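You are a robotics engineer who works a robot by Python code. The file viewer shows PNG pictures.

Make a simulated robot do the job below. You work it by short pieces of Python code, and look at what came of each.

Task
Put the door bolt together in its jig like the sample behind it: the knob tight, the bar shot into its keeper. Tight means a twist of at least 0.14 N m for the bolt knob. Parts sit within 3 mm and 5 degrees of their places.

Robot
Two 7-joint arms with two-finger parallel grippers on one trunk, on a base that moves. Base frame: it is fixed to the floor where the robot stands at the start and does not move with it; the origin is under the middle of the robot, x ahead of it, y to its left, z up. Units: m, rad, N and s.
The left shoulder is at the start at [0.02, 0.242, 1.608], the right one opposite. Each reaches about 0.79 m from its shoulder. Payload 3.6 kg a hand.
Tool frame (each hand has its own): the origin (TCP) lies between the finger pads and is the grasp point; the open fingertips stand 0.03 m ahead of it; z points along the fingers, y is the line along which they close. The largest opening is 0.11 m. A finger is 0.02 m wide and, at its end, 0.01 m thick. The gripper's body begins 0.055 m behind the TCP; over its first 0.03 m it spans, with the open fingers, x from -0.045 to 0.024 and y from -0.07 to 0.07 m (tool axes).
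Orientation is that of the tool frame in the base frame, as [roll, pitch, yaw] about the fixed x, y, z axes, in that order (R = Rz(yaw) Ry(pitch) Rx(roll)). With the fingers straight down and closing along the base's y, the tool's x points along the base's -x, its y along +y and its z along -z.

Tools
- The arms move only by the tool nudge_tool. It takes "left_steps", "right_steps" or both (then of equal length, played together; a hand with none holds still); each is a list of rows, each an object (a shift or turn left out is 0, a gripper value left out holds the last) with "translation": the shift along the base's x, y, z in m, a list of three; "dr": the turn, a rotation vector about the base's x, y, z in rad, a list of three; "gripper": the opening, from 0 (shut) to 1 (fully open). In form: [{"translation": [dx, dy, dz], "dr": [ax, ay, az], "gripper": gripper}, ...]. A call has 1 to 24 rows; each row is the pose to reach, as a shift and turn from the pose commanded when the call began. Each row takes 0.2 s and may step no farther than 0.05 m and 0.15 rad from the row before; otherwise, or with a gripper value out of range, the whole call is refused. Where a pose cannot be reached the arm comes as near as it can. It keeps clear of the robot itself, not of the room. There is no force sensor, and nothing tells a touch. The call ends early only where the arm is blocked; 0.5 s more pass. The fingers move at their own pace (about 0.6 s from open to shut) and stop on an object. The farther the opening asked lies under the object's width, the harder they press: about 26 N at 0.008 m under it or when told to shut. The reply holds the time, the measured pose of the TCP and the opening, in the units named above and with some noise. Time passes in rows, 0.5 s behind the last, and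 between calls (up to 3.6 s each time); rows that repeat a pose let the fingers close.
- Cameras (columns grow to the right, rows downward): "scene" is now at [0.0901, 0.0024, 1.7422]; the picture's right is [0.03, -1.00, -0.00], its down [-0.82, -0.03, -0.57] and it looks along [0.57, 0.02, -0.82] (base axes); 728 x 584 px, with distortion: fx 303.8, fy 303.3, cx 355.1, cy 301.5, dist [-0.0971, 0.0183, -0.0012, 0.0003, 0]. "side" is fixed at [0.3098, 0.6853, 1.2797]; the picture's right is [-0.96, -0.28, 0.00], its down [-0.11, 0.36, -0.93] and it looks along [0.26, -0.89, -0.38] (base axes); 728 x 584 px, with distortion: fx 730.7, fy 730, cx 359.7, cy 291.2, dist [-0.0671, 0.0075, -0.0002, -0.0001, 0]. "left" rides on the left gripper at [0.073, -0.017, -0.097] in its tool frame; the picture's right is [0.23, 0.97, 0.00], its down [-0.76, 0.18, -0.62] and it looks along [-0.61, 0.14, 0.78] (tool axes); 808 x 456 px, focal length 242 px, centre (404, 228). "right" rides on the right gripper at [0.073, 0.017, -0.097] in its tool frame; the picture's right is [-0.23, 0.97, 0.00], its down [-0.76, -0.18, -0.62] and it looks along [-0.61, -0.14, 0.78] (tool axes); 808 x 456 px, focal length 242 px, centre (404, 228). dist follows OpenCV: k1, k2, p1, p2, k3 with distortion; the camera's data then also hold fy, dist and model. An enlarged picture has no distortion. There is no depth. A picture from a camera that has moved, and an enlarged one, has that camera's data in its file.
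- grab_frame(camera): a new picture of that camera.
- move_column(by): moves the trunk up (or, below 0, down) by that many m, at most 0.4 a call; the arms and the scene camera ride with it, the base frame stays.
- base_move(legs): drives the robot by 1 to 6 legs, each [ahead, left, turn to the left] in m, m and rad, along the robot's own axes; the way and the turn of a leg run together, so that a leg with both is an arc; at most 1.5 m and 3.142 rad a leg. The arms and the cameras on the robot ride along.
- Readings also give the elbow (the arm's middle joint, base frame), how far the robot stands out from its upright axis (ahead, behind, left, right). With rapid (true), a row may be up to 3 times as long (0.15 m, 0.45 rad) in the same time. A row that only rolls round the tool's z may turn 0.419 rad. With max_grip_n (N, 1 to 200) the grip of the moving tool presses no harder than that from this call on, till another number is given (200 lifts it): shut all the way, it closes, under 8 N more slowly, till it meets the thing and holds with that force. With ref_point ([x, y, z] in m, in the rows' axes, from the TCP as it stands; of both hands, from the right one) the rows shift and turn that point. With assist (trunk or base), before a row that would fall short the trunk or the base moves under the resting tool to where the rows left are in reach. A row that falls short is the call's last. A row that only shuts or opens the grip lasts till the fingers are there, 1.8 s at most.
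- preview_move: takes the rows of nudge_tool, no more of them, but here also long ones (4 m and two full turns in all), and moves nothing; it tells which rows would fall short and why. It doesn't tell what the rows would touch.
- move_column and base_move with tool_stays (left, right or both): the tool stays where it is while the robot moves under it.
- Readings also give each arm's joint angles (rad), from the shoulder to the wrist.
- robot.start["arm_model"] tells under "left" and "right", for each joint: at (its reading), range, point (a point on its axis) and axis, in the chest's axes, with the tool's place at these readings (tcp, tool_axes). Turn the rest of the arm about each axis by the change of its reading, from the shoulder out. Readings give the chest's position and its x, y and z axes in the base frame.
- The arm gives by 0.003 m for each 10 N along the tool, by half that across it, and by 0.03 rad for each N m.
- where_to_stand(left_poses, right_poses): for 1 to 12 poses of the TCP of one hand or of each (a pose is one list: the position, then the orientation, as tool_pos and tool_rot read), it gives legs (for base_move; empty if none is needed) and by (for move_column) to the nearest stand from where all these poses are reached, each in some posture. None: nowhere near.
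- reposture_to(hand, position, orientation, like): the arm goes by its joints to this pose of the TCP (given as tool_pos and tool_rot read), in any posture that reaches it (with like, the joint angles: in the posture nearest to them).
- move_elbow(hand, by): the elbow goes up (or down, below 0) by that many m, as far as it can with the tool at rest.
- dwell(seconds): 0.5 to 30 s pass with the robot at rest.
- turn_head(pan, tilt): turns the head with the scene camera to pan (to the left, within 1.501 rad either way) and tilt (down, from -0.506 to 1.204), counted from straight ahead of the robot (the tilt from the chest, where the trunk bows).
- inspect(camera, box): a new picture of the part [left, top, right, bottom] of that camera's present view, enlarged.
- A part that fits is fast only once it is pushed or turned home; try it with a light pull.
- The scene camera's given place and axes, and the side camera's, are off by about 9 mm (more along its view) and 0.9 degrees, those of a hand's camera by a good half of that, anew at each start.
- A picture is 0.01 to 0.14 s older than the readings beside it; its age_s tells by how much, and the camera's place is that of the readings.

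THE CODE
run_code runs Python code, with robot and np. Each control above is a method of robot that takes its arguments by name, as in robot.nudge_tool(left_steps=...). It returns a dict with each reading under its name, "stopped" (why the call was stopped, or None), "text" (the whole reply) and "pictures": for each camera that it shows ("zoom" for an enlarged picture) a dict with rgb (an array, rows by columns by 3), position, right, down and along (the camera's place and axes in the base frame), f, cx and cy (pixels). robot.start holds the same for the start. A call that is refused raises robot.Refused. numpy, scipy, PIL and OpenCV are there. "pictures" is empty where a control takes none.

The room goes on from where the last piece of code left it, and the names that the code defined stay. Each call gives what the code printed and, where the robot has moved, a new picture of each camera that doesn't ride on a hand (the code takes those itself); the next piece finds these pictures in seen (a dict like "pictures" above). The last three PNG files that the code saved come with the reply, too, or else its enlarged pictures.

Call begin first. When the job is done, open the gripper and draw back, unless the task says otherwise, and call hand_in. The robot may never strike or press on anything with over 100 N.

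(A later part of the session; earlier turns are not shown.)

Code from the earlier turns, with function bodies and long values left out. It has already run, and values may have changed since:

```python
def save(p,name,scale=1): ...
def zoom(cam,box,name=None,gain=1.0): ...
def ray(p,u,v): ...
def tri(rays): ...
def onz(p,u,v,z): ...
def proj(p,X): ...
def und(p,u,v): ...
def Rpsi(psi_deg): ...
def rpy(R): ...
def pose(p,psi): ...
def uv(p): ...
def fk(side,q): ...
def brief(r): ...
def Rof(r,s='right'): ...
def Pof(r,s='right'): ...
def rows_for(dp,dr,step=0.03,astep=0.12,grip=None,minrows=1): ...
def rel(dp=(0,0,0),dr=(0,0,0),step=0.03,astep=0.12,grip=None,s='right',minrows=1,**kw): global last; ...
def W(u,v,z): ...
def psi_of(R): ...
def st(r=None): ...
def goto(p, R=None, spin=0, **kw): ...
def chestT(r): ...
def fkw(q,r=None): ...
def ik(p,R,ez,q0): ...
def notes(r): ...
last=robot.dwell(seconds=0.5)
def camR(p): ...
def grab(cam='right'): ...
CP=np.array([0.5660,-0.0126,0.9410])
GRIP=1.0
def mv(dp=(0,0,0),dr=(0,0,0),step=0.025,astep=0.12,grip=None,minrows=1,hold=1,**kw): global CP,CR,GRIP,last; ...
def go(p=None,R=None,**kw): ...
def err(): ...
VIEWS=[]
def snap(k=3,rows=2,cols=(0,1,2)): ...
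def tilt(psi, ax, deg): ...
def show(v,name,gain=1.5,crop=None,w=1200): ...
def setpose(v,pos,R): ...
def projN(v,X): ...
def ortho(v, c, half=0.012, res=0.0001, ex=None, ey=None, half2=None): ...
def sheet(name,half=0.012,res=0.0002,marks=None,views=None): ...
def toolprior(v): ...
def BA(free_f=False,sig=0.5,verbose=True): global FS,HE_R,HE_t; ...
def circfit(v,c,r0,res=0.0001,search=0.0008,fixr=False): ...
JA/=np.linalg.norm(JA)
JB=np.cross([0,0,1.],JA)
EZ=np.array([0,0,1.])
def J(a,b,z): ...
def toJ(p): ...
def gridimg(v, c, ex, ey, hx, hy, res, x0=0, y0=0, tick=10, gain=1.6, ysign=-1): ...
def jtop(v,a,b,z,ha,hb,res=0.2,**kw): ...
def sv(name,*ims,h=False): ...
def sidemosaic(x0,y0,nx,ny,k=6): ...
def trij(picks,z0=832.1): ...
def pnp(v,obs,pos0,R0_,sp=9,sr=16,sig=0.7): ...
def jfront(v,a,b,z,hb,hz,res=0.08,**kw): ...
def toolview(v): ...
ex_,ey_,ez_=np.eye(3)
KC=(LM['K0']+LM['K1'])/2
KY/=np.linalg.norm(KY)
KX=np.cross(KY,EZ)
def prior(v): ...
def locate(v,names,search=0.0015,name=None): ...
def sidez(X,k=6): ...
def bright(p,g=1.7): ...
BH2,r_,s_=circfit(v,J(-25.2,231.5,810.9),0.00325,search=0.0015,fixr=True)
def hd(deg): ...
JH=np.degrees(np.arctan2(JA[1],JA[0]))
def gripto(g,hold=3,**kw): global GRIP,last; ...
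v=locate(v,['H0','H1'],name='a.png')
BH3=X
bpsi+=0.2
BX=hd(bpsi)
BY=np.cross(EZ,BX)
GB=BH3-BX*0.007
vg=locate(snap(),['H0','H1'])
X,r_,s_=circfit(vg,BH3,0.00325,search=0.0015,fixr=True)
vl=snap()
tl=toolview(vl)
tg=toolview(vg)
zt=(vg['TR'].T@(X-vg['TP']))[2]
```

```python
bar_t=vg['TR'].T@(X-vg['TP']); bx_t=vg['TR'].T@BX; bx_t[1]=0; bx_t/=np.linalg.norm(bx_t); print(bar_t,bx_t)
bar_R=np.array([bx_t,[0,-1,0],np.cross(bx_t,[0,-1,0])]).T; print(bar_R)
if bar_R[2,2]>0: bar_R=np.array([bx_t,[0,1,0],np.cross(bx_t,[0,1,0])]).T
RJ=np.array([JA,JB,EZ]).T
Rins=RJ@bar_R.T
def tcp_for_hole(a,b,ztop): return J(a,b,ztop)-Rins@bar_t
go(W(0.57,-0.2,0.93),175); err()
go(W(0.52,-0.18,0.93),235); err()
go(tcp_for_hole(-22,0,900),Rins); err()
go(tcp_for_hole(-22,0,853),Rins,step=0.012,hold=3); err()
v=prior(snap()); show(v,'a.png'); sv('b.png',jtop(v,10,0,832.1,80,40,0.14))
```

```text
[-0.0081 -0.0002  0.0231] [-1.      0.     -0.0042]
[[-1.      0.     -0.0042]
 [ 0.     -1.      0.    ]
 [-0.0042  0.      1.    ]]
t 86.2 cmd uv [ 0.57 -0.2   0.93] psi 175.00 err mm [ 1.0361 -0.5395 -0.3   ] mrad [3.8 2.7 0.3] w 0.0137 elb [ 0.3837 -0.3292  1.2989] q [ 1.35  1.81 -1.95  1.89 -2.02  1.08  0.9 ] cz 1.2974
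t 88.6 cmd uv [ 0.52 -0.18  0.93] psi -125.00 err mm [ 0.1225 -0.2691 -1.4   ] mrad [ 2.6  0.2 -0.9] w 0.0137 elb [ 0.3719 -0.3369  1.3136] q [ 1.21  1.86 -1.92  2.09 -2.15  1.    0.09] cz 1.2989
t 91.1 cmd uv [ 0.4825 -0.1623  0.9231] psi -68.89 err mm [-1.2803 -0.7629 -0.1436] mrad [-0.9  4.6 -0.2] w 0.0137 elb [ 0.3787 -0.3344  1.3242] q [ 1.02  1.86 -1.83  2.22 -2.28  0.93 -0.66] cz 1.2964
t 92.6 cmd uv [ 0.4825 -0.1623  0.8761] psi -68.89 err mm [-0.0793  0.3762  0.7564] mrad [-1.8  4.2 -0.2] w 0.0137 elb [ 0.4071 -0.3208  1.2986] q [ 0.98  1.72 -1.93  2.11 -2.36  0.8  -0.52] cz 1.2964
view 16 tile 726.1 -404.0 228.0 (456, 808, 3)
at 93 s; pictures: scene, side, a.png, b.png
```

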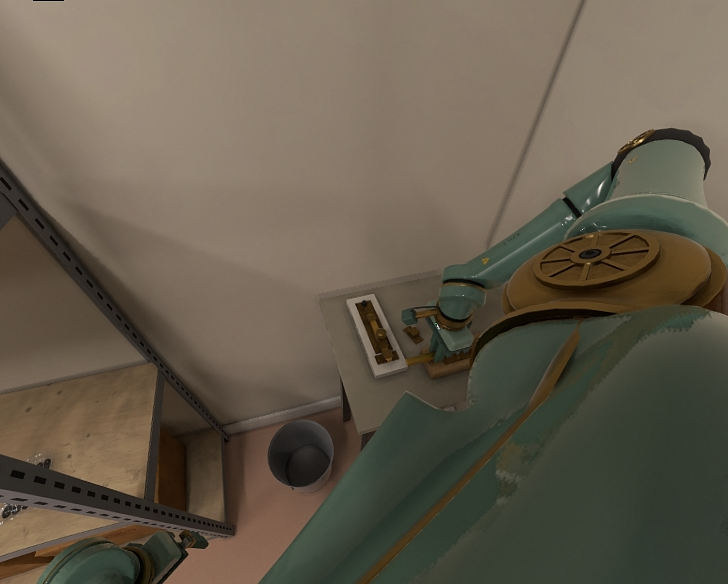

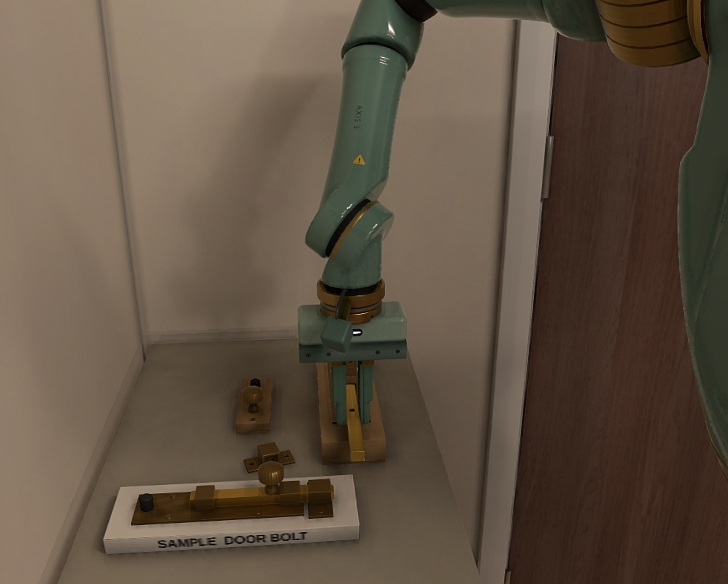

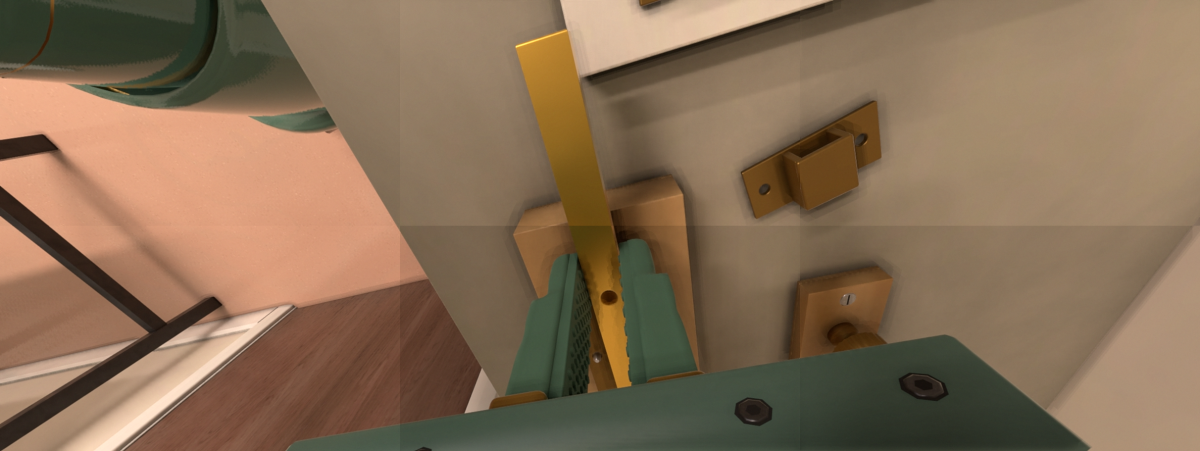

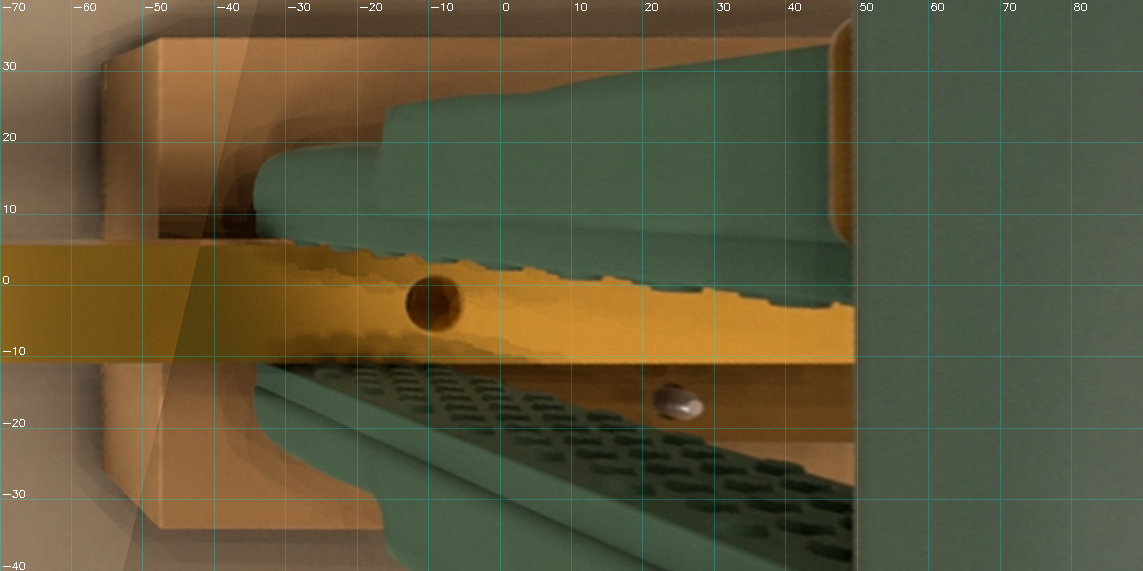

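```python
def barpose(v):
    h=v['TP']+v['TR']@bar_t; d=v['TR']@bar_R[:,0]
    print('  bar top: rear',toJ(h-d*0.0795),'hole',toJ(h),'nose',toJ(h+d*0.0605)); return h,d
v=locate(v,['K0','K1','H0']); h,d=barpose(v)
sp=sidez(J(-30,0,850)); sv('a.png',bright(sp))
sv('b.png',jfront(sp,-101.5,0,847,14,12,0.05,tick=2,gain=2))
```

```text
K0 offset J mm [ 0.2 -0.1  0. ] score 2.76
   K1 offset J mm [ 0.31 -0.08  0.  ] score 2.53
   H0 offset J mm [0.38 0.02 0.  ] score 2.15
  tool J [-30.6479   0.287  876.5085] cmd J [-30.0227   0.172  876.1436] rot err mrad (a,b,z) [-4.2 -0.7 -0.1] res [ 0.1  0.5  0.2 -0.4 -0.4 -0.2]
  bar top: rear [-102.1091    0.0231  853.3162] hole [-22.6092   0.0179 853.3713] nose [ 37.8908   0.0139 853.4133]
at 93 s; pictures: a.png, b.png
```

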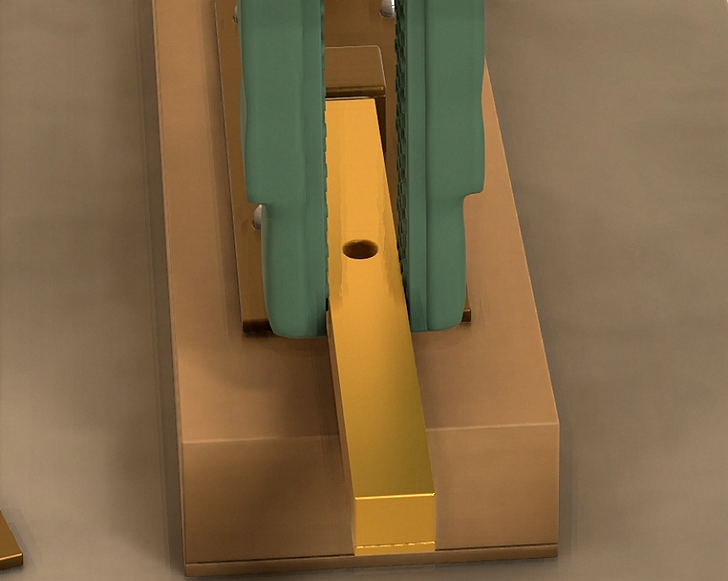

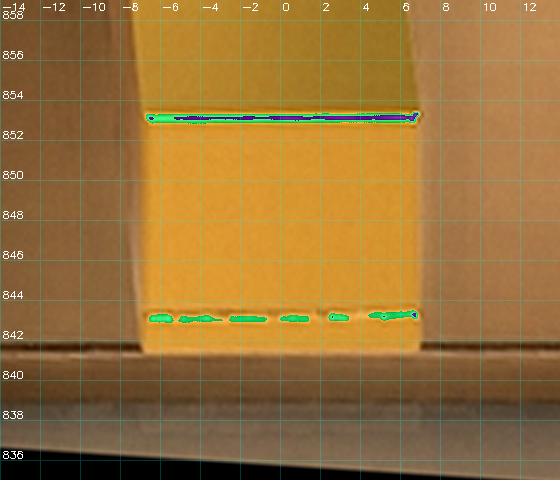

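```python
def bright(p,g=1.7): return np.clip(p['rgb']*float(g),0,255).astype(np.uint8)
_gi=gridimg
def gridimg(*a,gain=1.6,**k): return _gi(*a,gain=float(gain),**k)
mv([0,0,-0.0088],step=0.003); mv(JA*0.007,step=0.003,hold=2); err()
v=locate(snap(cols=(1,2)),['K0','K1']); h,d=barpose(v)
sp=sidez(J(-30,0,845)); sv('a.png',bright(sp))
sv('b.png',jfront(sp,toJ(h-d*0.0795)[0],0,839,14,12,0.05,tick=2,gain=1.5),jfront(sp,48.5,0,843,14,12,0.05,tick=2,gain=1.8),h=True)
```

```text
t 94.9 cmd uv [ 0.4825 -0.1693  0.8673] psi -68.89 err mm [ 0.1914  0.3021 -0.2436] mrad [-0.9  4.6 -0.2] w 0.0137 elb [ 0.4104 -0.3177  1.2986] q [ 0.97  1.71 -1.94  2.07 -2.35  0.75 -0.51] cz 1.2964
view 17 tile 726.1 -404.0 228.0 (456, 808, 3)
   K0 offset J mm [0.38 0.26 0.  ] score 2.78
   K1 offset J mm [0.43 0.34 0.  ] score 2.61
  tool J [-23.3023  -0.3083 867.0683] cmd J [-23.0227   0.172  867.3436] rot err mrad (a,b,z) [-4.3  0.7  0.3] res [ 0.   0.1 -0.1 -0.3]
  bar top: rear [-94.7963  -0.6004 843.9774] hole [-15.2963  -0.5786 843.9198] nose [ 45.2037  -0.562  843.876 ]
at 95 s; pictures: scene, side, a.png, b.png
```

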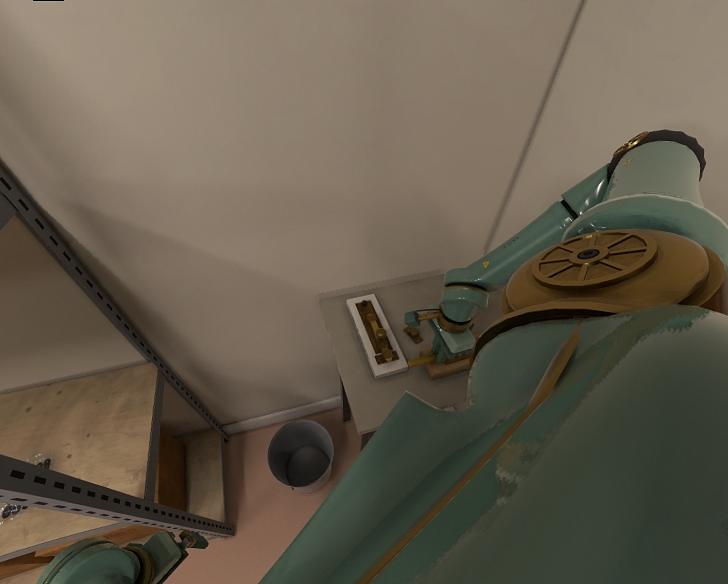

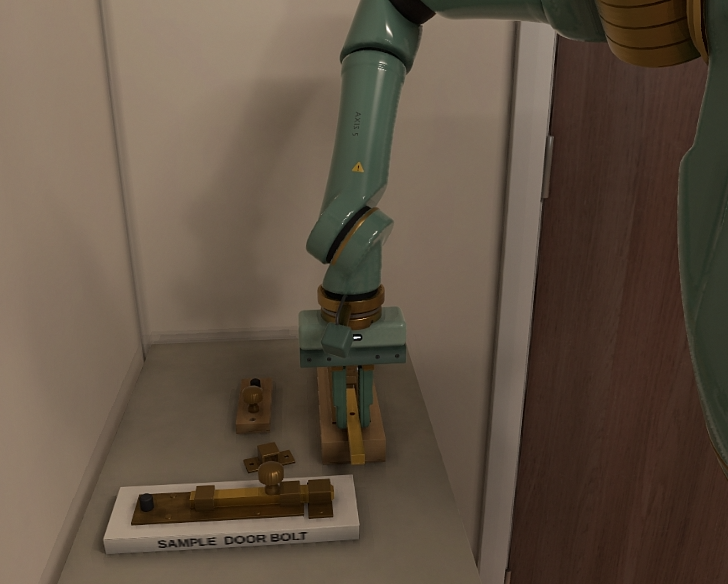

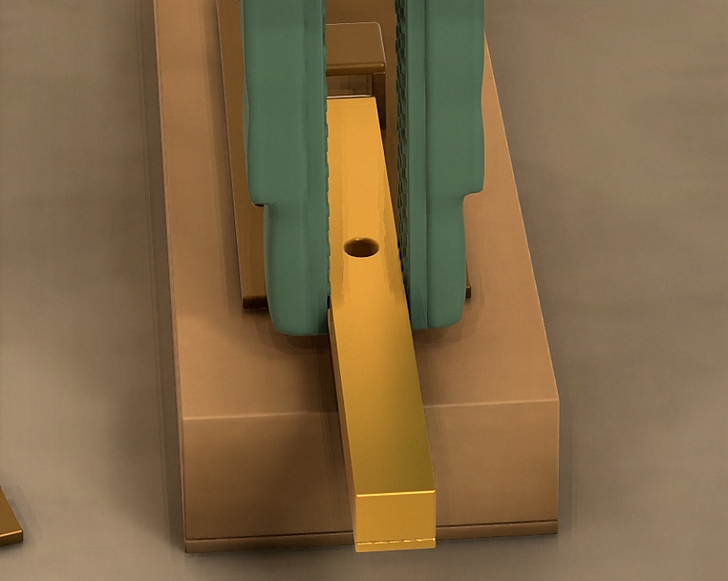

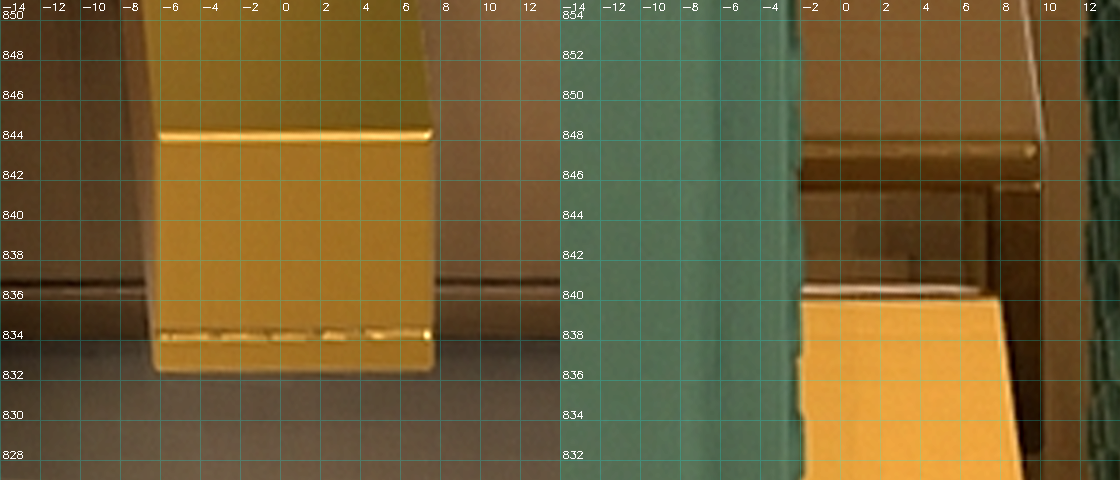

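```python
mv(JB*0.0005+EZ*0.0001,hold=1); mv(JA*0.012,step=0.003,hold=1); err()
sp=sidez(J(-10,0,845)); sv('a.png',bright(sp))
mv(JA*0.018,step=0.004,hold=1); err()
v=locate(snap(cols=(1,2)),['K0','K1','J0'][:2]); h,d=barpose(v)
sp=sidez(J(0,0,845)); sv('b.png',bright(sp))
sv('c.png',jfront(sp,toJ(h-d*0.0795)[0],0,839,14,12,0.05,tick=2,gain=1.5),jfront(sp,toJ(v['TP'])[0]-10,0,839,22,12,0.05,tick=2,gain=1.8),h=True)
```

```text
t 96.7 cmd uv [ 0.4829 -0.1813  0.8674] psi -68.89 err mm [ 0.5207  0.833  -0.2436] mrad [-0.9  4.6 -0.2] w 0.0137 elb [ 0.4038 -0.3192  1.2998] q [ 0.96  1.73 -1.95  2.06 -2.32  0.72 -0.54] cz 1.2964
t 98.0 cmd uv [ 0.4828 -0.1993  0.8674] psi -68.89 err mm [0.8892 0.3569 0.1564] mrad [-0.9  4.6 -1.2] w 0.0137 elb [ 0.3958 -0.3234  1.3055] q [ 1.    1.76 -2.    2.03 -2.26  0.69 -0.62] cz 1.296
view 18 tile 726.1 -404.0 228.0 (456, 808, 3)
   K0 offset J mm [0.87 0.51 0.  ] score 2.93
   K1 offset J mm [0.91 0.74 0.  ] score 2.07
  tool J [  5.8047   0.8621 866.9337] cmd J [  6.9773   0.672  867.4436] rot err mrad (a,b,z) [-4.4  0.9 -0.7] res [ 0.3 -0.  -0.5 -0.2]
  bar top: rear [-65.6929   0.6359 843.8533] hole [ 13.8071   0.5836 843.7841] nose [ 74.307    0.5438 843.7315]
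at 98 s; pictures: scene, side, a.png, b.png, c.png
```

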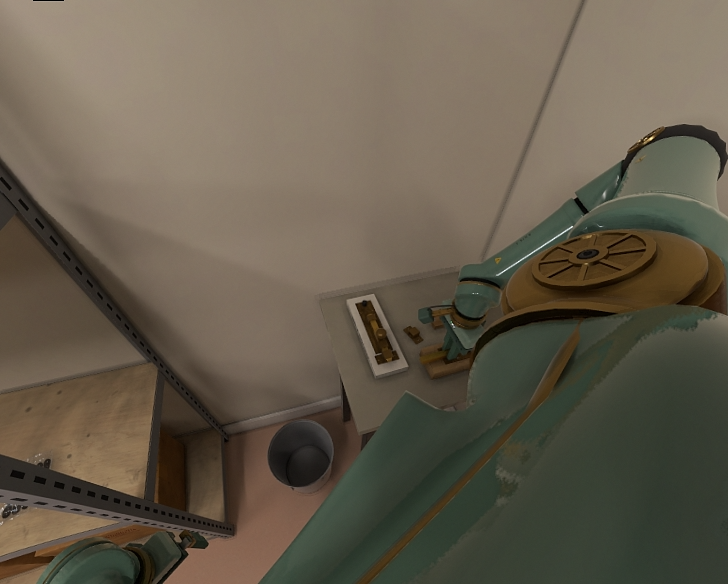

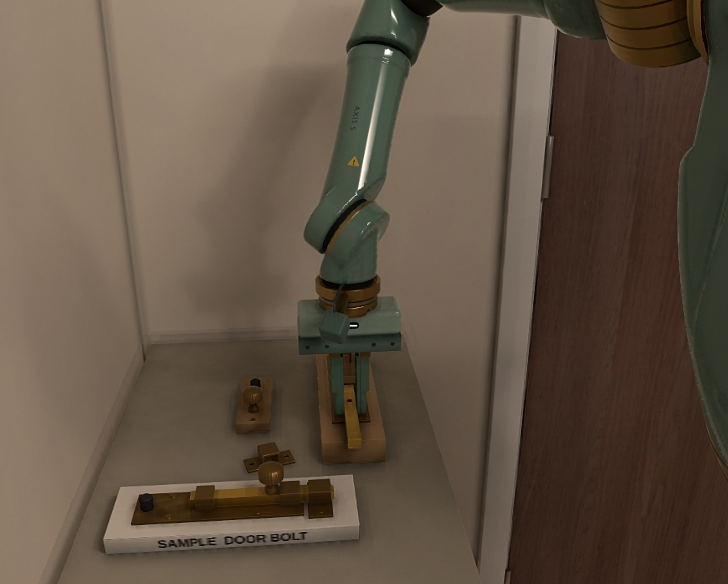

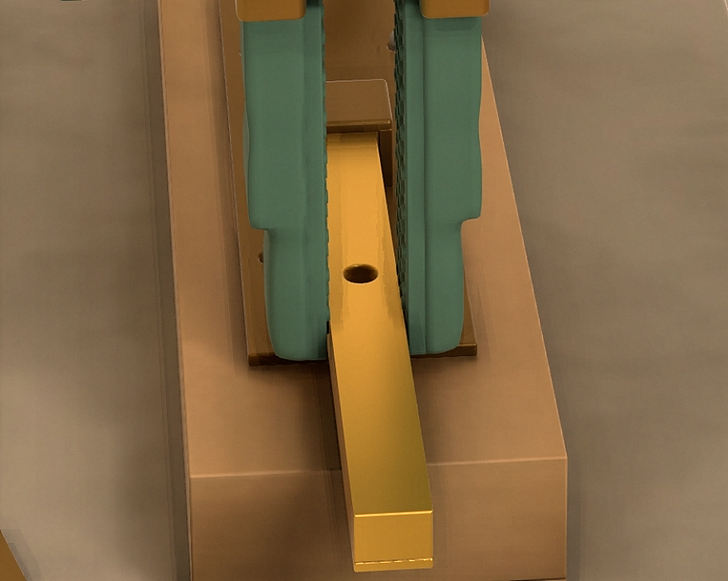

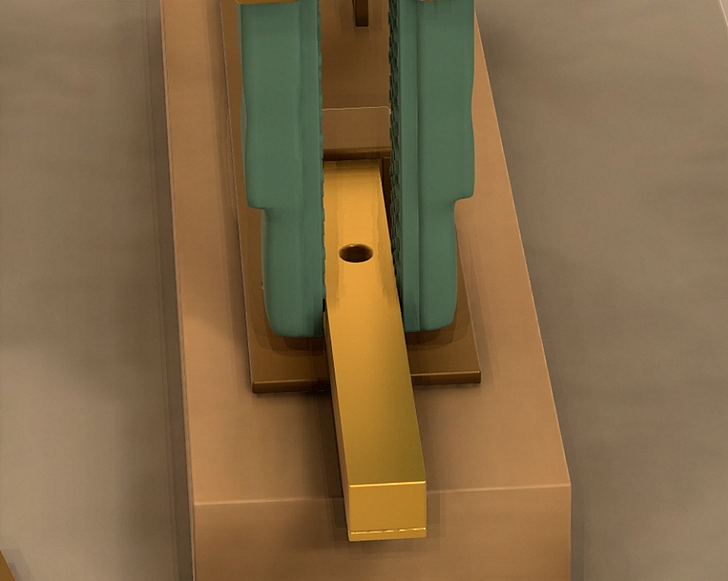

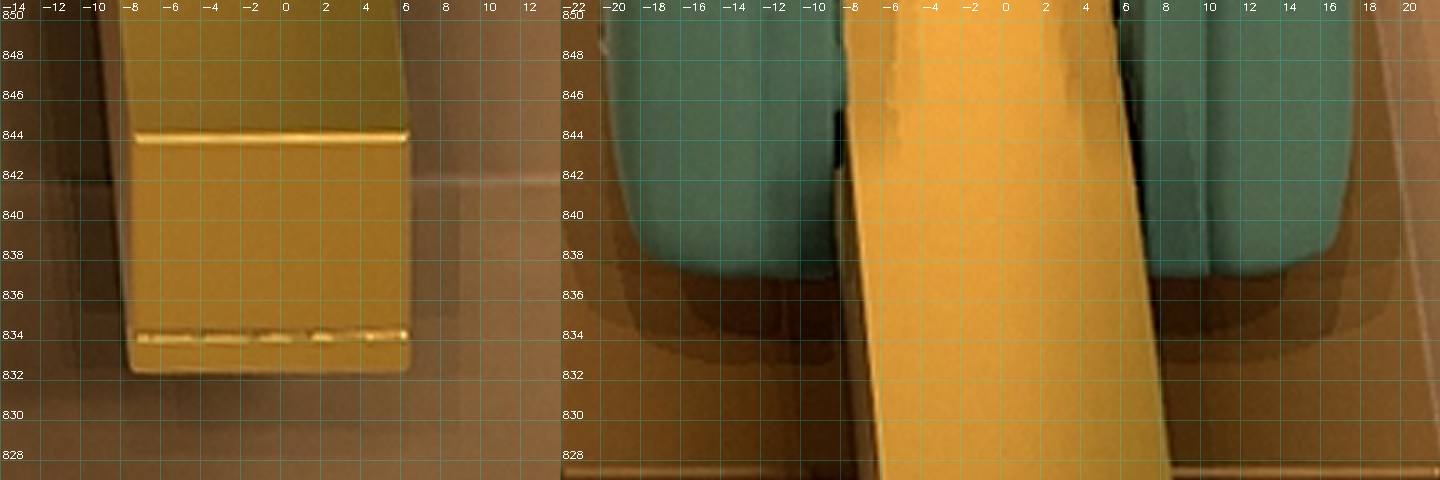

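```python
mv(JA*0.010-JB*0.0004+EZ*0.0002,step=0.003,hold=1); err()
mv(JA*0.017,step=0.004,hold=1); err()
v=locate(snap(cols=(1,2)),['K0','K1']); h,d=barpose(v)
sp=sidez(J(20,0,845)); sv('b.png',bright(sp))
sv('c.png',jfront(sp,toJ(h-d*0.0795)[0],0,839,14,12,0.05,tick=2,gain=1.5)); show(v,'a.png',crop=(808,0,2424,912),w=900)
```

```text
t 99.1 cmd uv [ 0.4823 -0.2093  0.8676] psi -68.89 err mm [-0.8471 -1.2452 -0.5436] mrad [-0.5  3.6 -0.2] w 0.0137 elb [ 0.3918 -0.3266  1.3056] q [ 0.98  1.78 -2.    2.01 -2.24  0.66 -0.64] cz 1.2961
t 100.4 cmd uv [ 0.4822 -0.2263  0.8676] psi -68.89 err mm [-0.1471  0.0475 -1.1436] mrad [-0.9  4.6 -0.2] w 0.0137 elb [ 0.389  -0.3284  1.3142] q [ 0.96  1.8  -2.    1.98 -2.17  0.61 -0.71] cz 1.2961
view 19 tile 726.1 -404.0 228.0 (456, 808, 3)
   K0 offset J mm [0.54 0.28 0.  ] score 1.59
   K1 offset J mm [-1.51  1.49  0.  ] score 0.22
  tool J [ 34.2785   1.4164 862.4752] cmd J [ 33.9773   0.272  867.6436] rot err mrad (a,b,z) [-4.9 -0.  -6.8] res [  0.9 -17.8  -0.4   2.3]
  bar top: rear [-37.1975   1.6161 839.328 ] hole [ 42.3006   1.0766 839.3333] nose [102.7992   0.6661 839.3372]
at 100 s; pictures: scene, side, b.png, c.png, a.png
```

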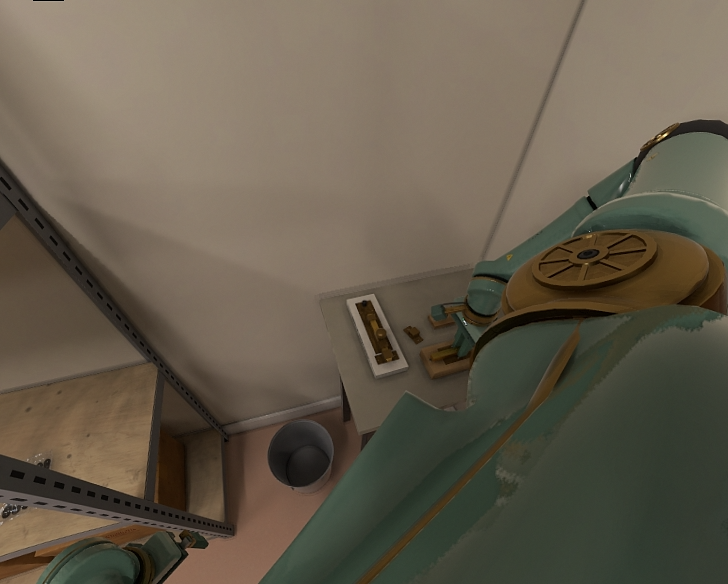

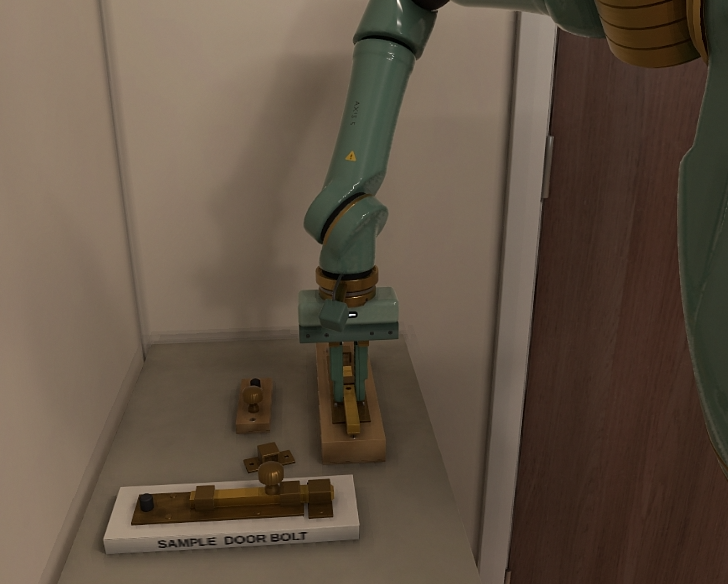

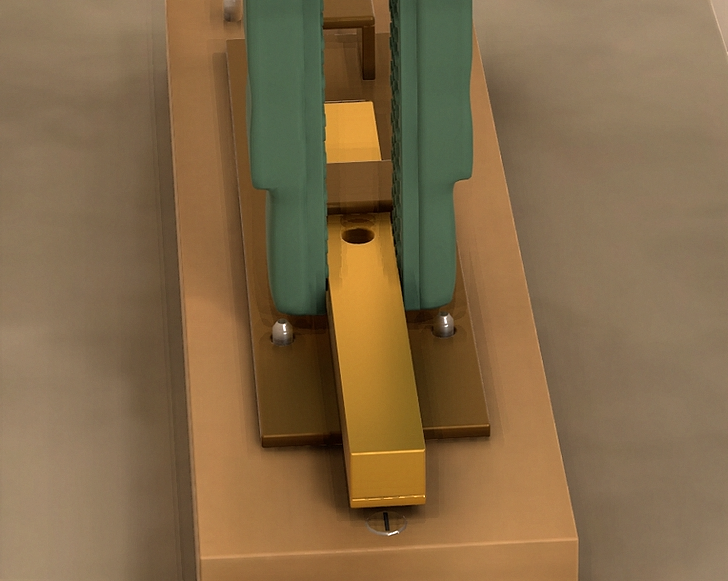

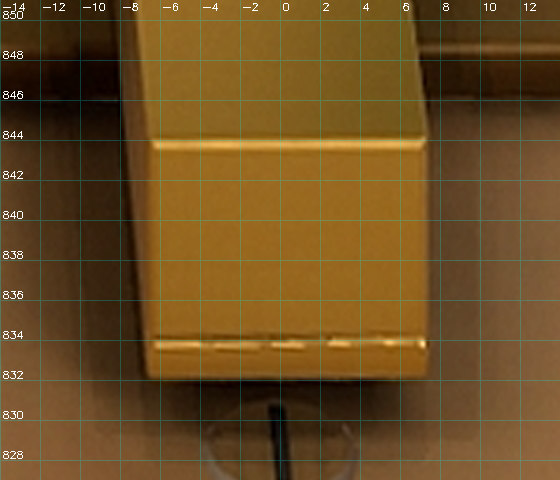

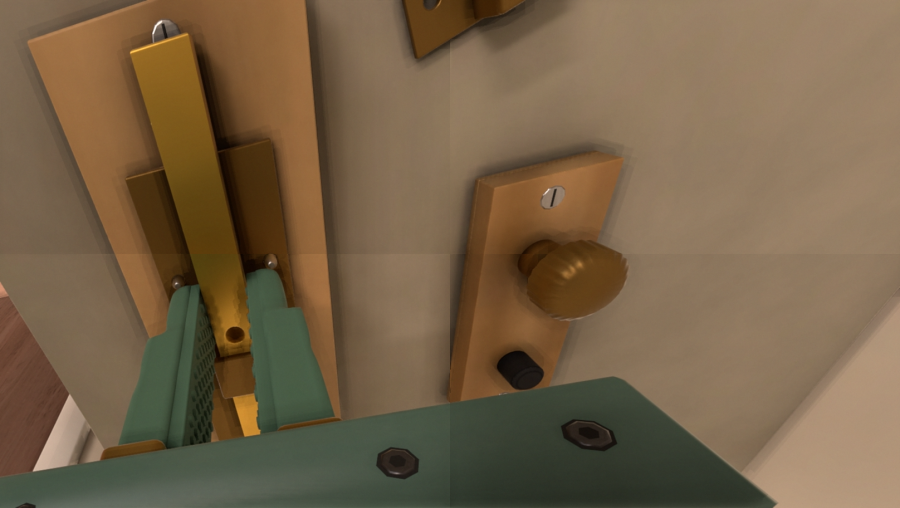

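```python
gripto(0.24); mv(EZ*0.003); mv(-JA*0.060,step=0.015); mv(-EZ*0.0024,hold=2); err()
gripto(0.0)
mv(JA*0.022,step=0.005,hold=1); err()
sp=sidez(J(50,0,845)); sv('a.png',bright(sp))
v=locate(snap(cols=(1,2)),['K0','K1','J0'])
sv('b.png',jtop(v,-5,0,844.1,50,25,0.12))
```

```text
width 0.0265
t 104.0 cmd uv [ 0.4826 -0.1663  0.8682] psi -68.89 err mm [0.4994 0.5734 0.6564] mrad [-1.8  4.2 -1.2] w 0.0266 elb [ 0.4091 -0.3156  1.2959] q [ 0.99  1.7  -1.95  2.08 -2.35  0.77 -0.51] cz 1.2961
  width 0.0133
t 106.4 cmd uv [ 0.4824 -0.1883  0.8682] psi -68.89 err mm [0.2806 0.9    1.0564] mrad [ 1.   5.3 -1.2] w 0.0133 elb [ 0.4003 -0.3193  1.3015] q [ 0.96  1.74 -1.96  2.05 -2.29  0.71 -0.57] cz 1.2961
view 20 tile 726.1 -404.0 228.0 (456, 808, 3)
   K0 offset J mm [0.48 0.03 0.  ] score 2.80
   K1 offset J mm [0.42 0.38 0.  ] score 2.24
   J0 offset J mm [ 0.46 -0.16  0.  ] score 3.04
  tool J [ -4.8949   0.3812 868.0053] cmd J [ -4.0227   0.272  868.2436] rot err mrad (a,b,z) [-5.6  2.8 -0.5] res [ 1.1 -0.4 -0.8  0.2 -0.1 -0.1]
at 106 s; pictures: scene, side, a.png, b.png
```

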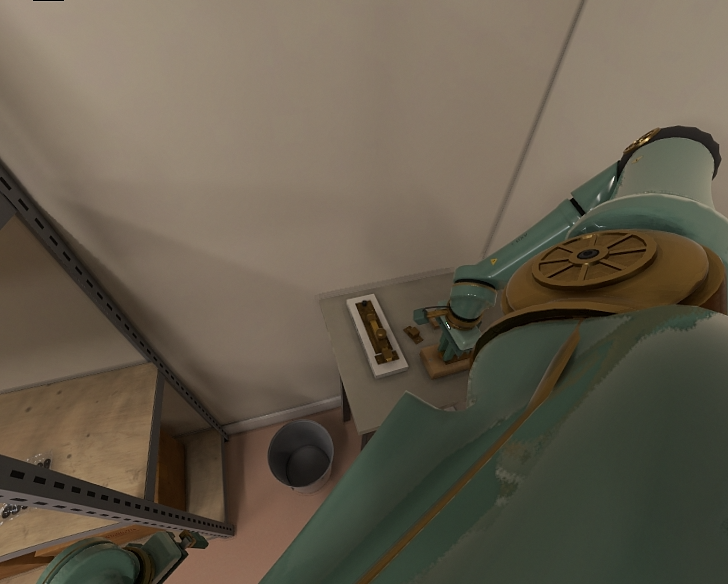

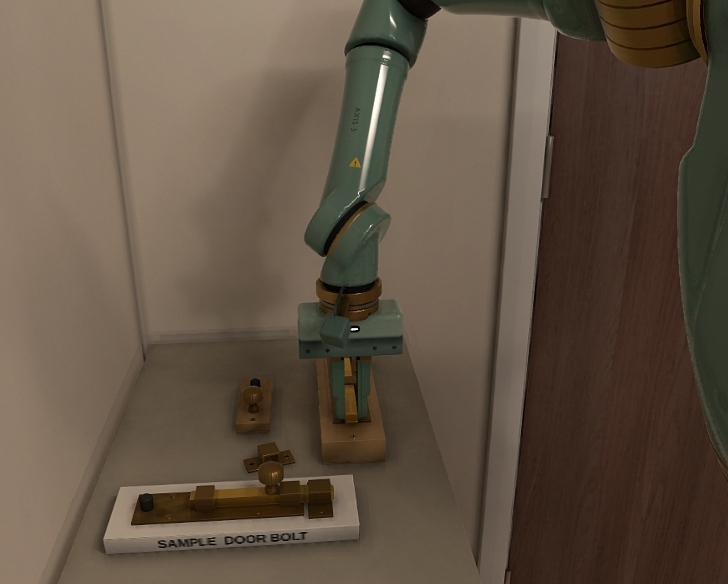

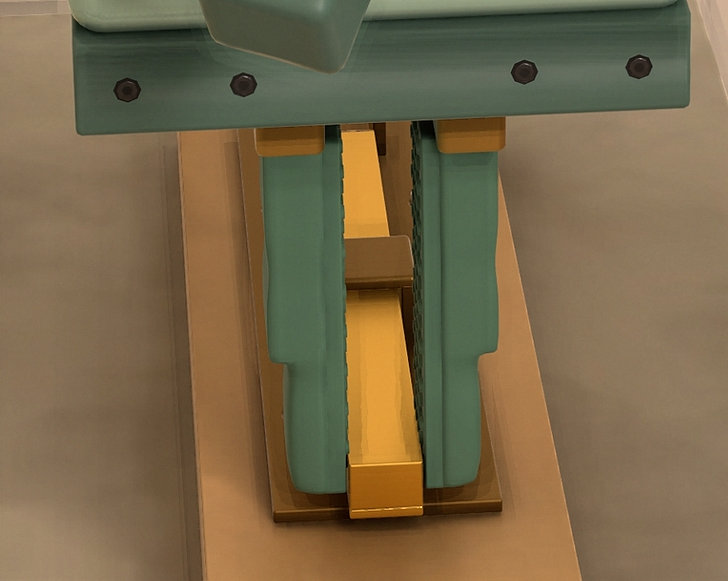

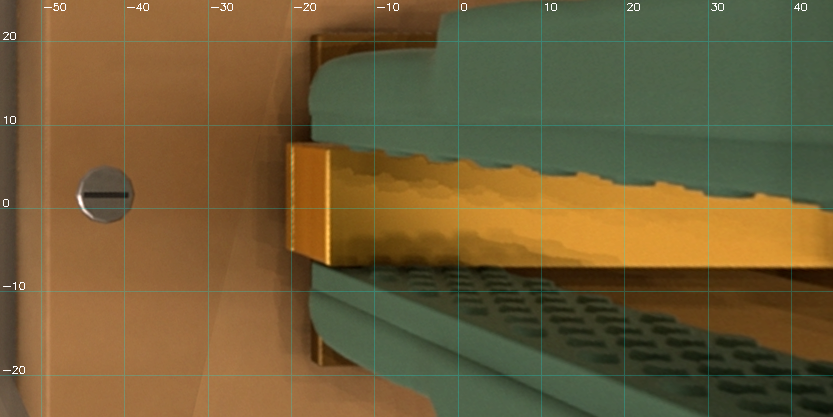

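```python
mv(JA*0.013-JB*0.0001,step=0.0025,hold=1); err()
sp=sidez(J(50,0,845)); sv('a.png',bright(sp))
if abs((Pof(last)-CP)@JA)<0.002:
    mv(JA*0.016,step=0.004,hold=1); err()
    gripto(0.26); mv(EZ*0.03,step=0.01); go(J(95,0,925),JH,grip=0.5,hold=2); err()
    v=prior(snap()); show(v,'b.png'); sv('c.png',jtop(v,85,0,844.1,110,35,0.18))
```

```text
t 107.9 cmd uv [ 0.4823 -0.2013  0.8682] psi -68.89 err mm [-0.2352 -0.4406  0.8564] mrad [ 2.8  6.  -2.2] w 0.0133 elb [ 0.3966 -0.326   1.3068] q [ 0.95  1.76 -1.96  2.02 -2.25  0.67 -0.62] cz 1.2961
t 109.3 cmd uv [ 0.4821 -0.2173  0.8682] psi -68.89 err mm [ 1.0388 -1.1291 -0.1436] mrad [ 5.1  5.8 -0.2] w 0.0133 elb [ 0.3882 -0.3272  1.3115] q [ 0.97  1.8  -1.99  2.   -2.18  0.63 -0.7 ] cz 1.2923
  width 0.0284
t 112.6 cmd uv [ 0.4815 -0.2873  0.925 ] psi -68.89 err mm [-0.7852 -0.9631 -0.2   ] mrad [ 3.6  7.4 -0.2] w 0.0545 elb [ 0.338  -0.343   1.3587] q [ 0.95  2.02 -1.92  1.96 -1.82  0.66 -1.2 ] cz 1.2974
view 21 tile 726.1 -404.0 228.0 (456, 808, 3)
at 113 s; pictures: scene, side, a.png, b.png, c.png
```

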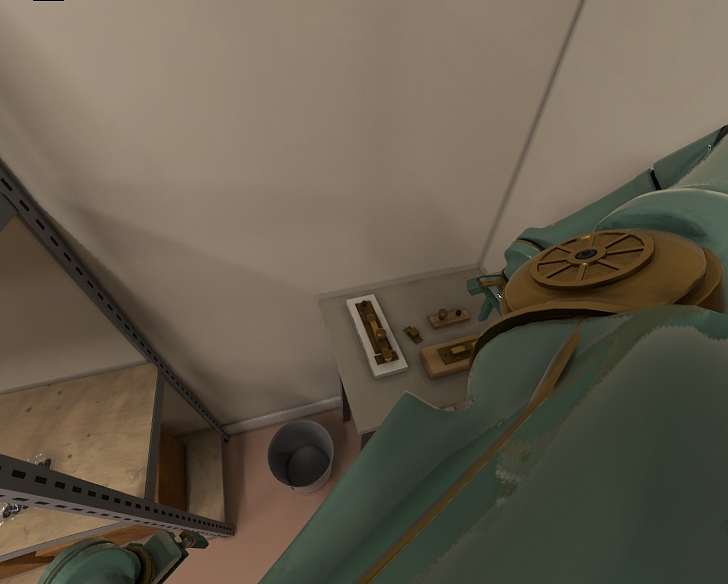

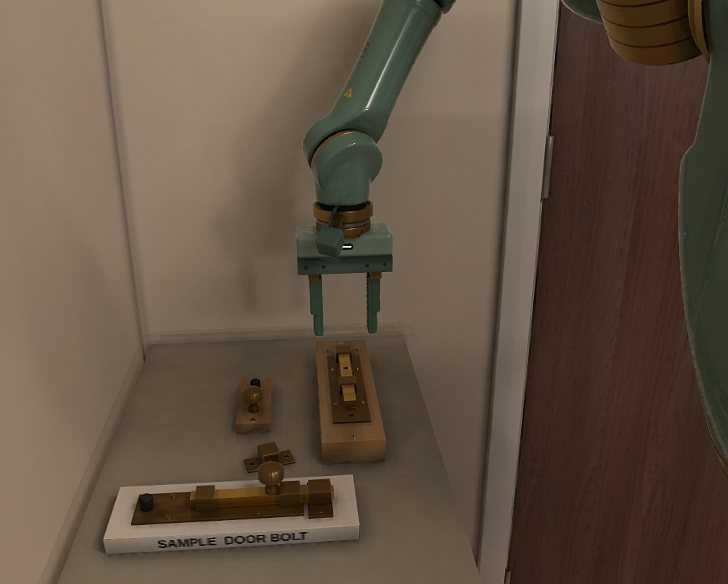

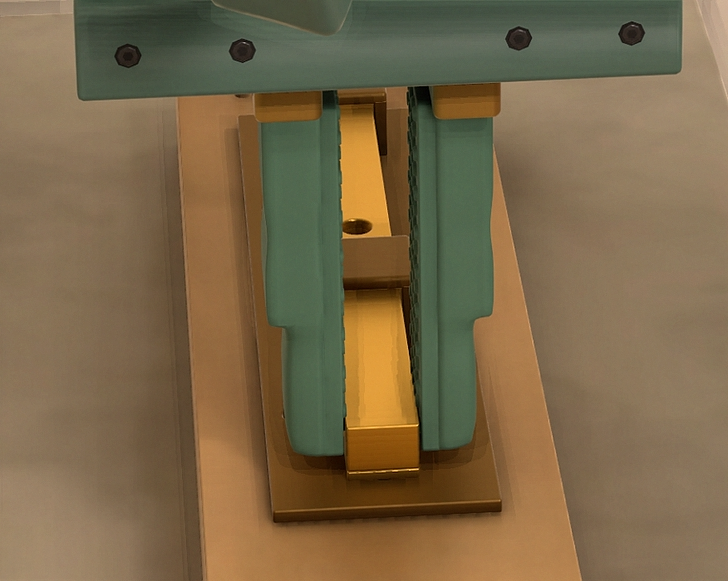

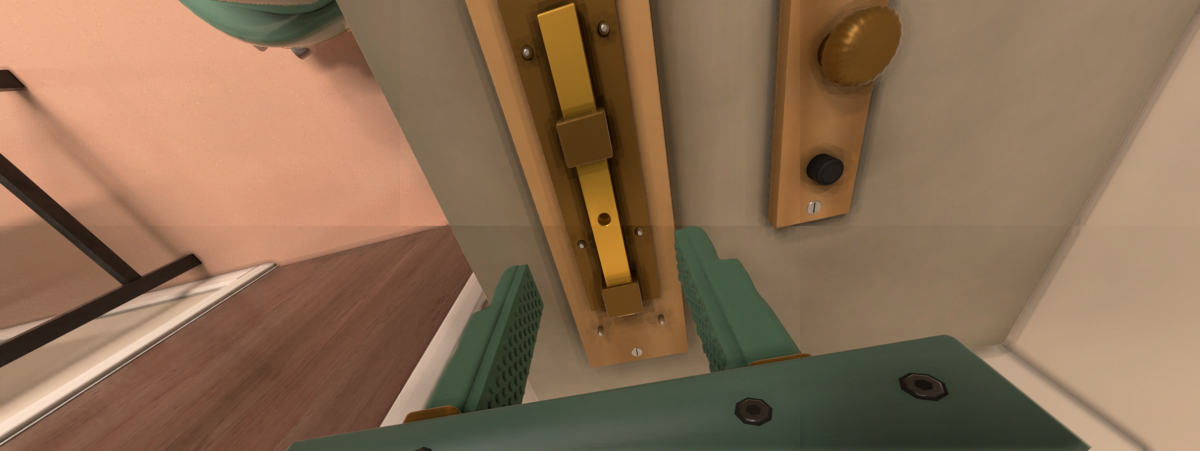

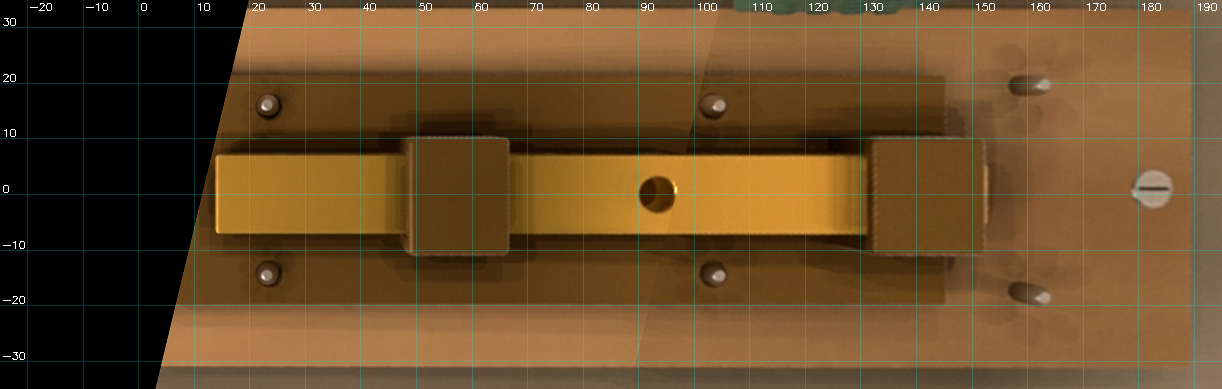

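```python
v=locate(VIEWS[-1],['H1','J1']); HOLE,r_,s_=circfit(v,J(93.3,0,844.1),0.00325,search=0.0015,fixr=True); print('hole',toJ(HOLE))
kpsi=np.degrees(np.arctan2(KX[1],KX[0]))
go(np.r_[KC[:2],0.925],kpsi,grip=0.33); go(np.r_[KC[:2],0.856],kpsi,step=0.015,hold=2); err()
v=locate(snap(),['K0','K1','J0'],name='a.png'); show(v,'b.png'); sv('c.png',gridimg(v,KC,KY,-KX,40,25,0.1,0,0,tick=5,gain=1.8))
```

```text
H1 offset J mm [-0.65 -0.25  0.  ] score 2.48
   J1 offset J mm [-0.38 -0.26  0.  ] score 2.17
  tool J [ 95.8494  -0.152  924.6886] cmd J [ 95.  -0. 925.] rot err mrad (a,b,z) [-5.3  5.8 -0.7] res [ 0.   0.5  0.2 -0.4]
hole [ 93.7878   0.1957 844.1   ]
t 116.0 cmd uv [ 0.5768 -0.1559  0.856 ] psi -52.32 err mm [ 1.0347  0.5201 -0.2   ] mrad [-2.4  6.4  0.6] w 0.0363 elb [ 0.4459 -0.2886  1.2652] q [ 0.86  1.54 -1.66  1.75 -2.03  0.85 -1.14] cz 1.2969
view 22 tile 726.1 -404.0 228.0 (456, 808, 3)
   K0 offset J mm [ 0.02 -0.38  0.  ] score 2.54
   K1 offset J mm [ 0.22 -0.04  0.  ] score 1.81
   J0 offset J mm [-0.06 -0.56  0.  ] score 2.84
  tool J [-37.2514  94.6253 855.2704] cmd J [-37.0034  94.4273 856.    ] rot err mrad (a,b,z) [-8.  -0.9  1.3] res [ 0.7  0.4 -0.7 -1.   0.1  0.4]
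at 116 s; pictures: scene, side, a.png, b.png, c.png
```

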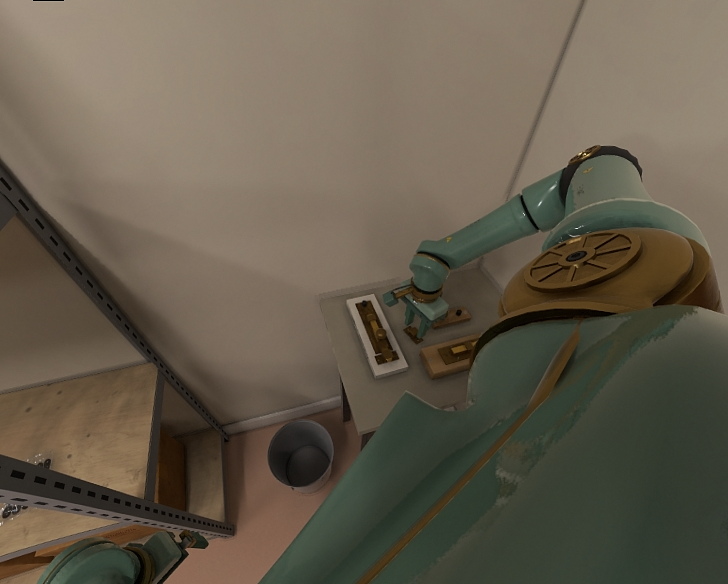

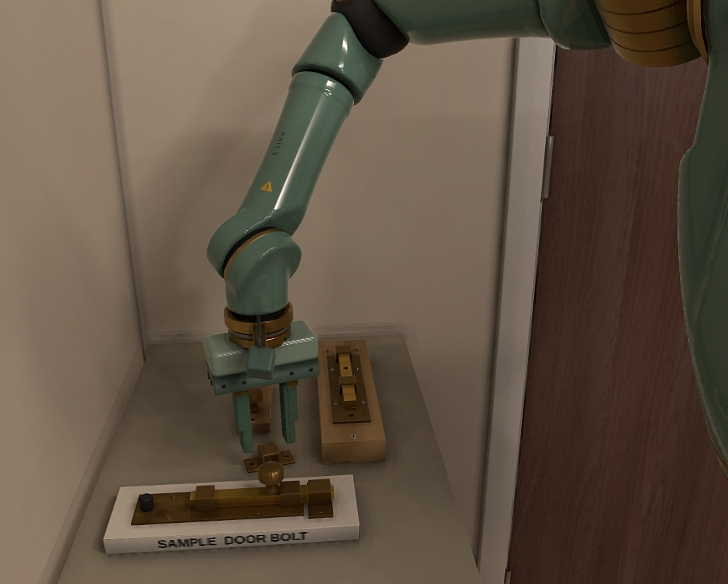

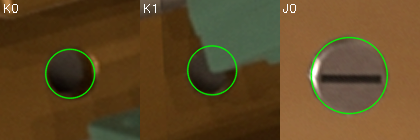

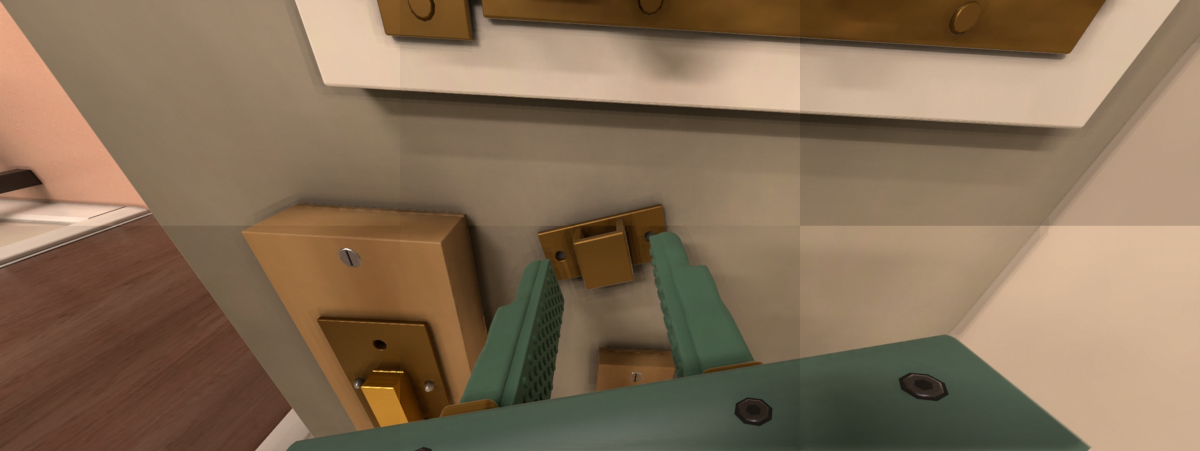

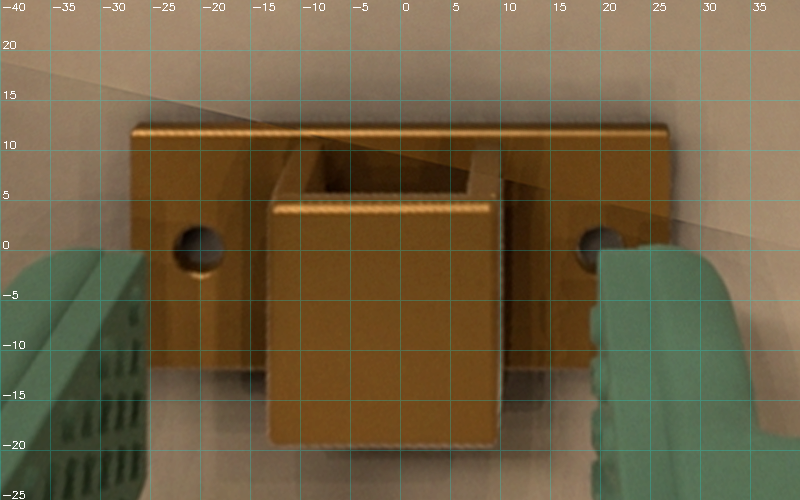

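```python
go(np.r_[KC[:2],0.8383],kpsi,step=0.005,hold=2); err()
zoom('right',[300,80,520,220],'a.png',1.7)
gripto(0.0); err()
vg=locate(snap(cols=(0,1)),['J0','SH'])
mv(EZ*0.015,step=0.005); mv(EZ*0.06,step=0.02); err()
vl=snap(cols=(1,)); kt=vg['TR'].T@(KC-vg['TP']); print(kt*1000)
sv('b.png',gridimg(vg,KC,KY,-KX,32,16,0.06,0,0,tick=2,gain=1.8))
sv('c.png',*[gridimg(toolview(t_),np.array([0,0,kt[2]]),ey_,ex_,32,16,0.06,0,0,tick=2,gain=1.8) for t_ in (vg,vl)])
```

```text
t 117.3 cmd uv [ 0.5768 -0.1559  0.8383] psi -52.32 err mm [ 1.3871  0.5962 -0.4   ] mrad [-2.4  6.4  0.6] w 0.0363 elb [ 0.4505 -0.2849  1.2547] q [ 0.83  1.49 -1.67  1.7  -2.02  0.81 -1.13] cz 1.2969
  width 0.02
t 118.3 cmd uv [ 0.5768 -0.1559  0.8383] psi -52.32 err mm [ 1.7029  0.5793 -0.7   ] mrad [-2.4  6.4  0.6] w 0.02 elb [ 0.4514 -0.2855  1.257 ] q [ 0.83  1.49 -1.67  1.7  -2.02  0.81 -1.13] cz 1.2969
view 23 tile 725.9 404.0 228.0 (456, 808, 3)
   J0 offset J mm [ 0.7 -0.4  0. ] score 2.97
   SH offset J mm [ 1.49 -1.04  0.  ] score 2.48
  tool J [-37.4332  95.255  837.3234] cmd J [-37.0034  94.4273 838.3   ] rot err mrad (a,b,z) [-7.6  0.6  0.8] res [-1.5  0.9  2.  -1.7]
t 120.2 cmd uv [ 0.5768 -0.1559  0.9133] psi -52.32 err mm [-0.75    0.9006 -0.4   ] mrad [-3.8  6.6 -0.4] w 0.02 elb [ 0.4266 -0.3048  1.2965] q [ 0.9   1.67 -1.57  1.9  -2.03  1.   -1.21] cz 1.2969
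view 24 tile 725.9 404.0 228.0 (456, 808, 3)
[-0.2704 -0.6669 35.2254]
at 120 s; pictures: scene, side, a.png, b.png, c.png
```

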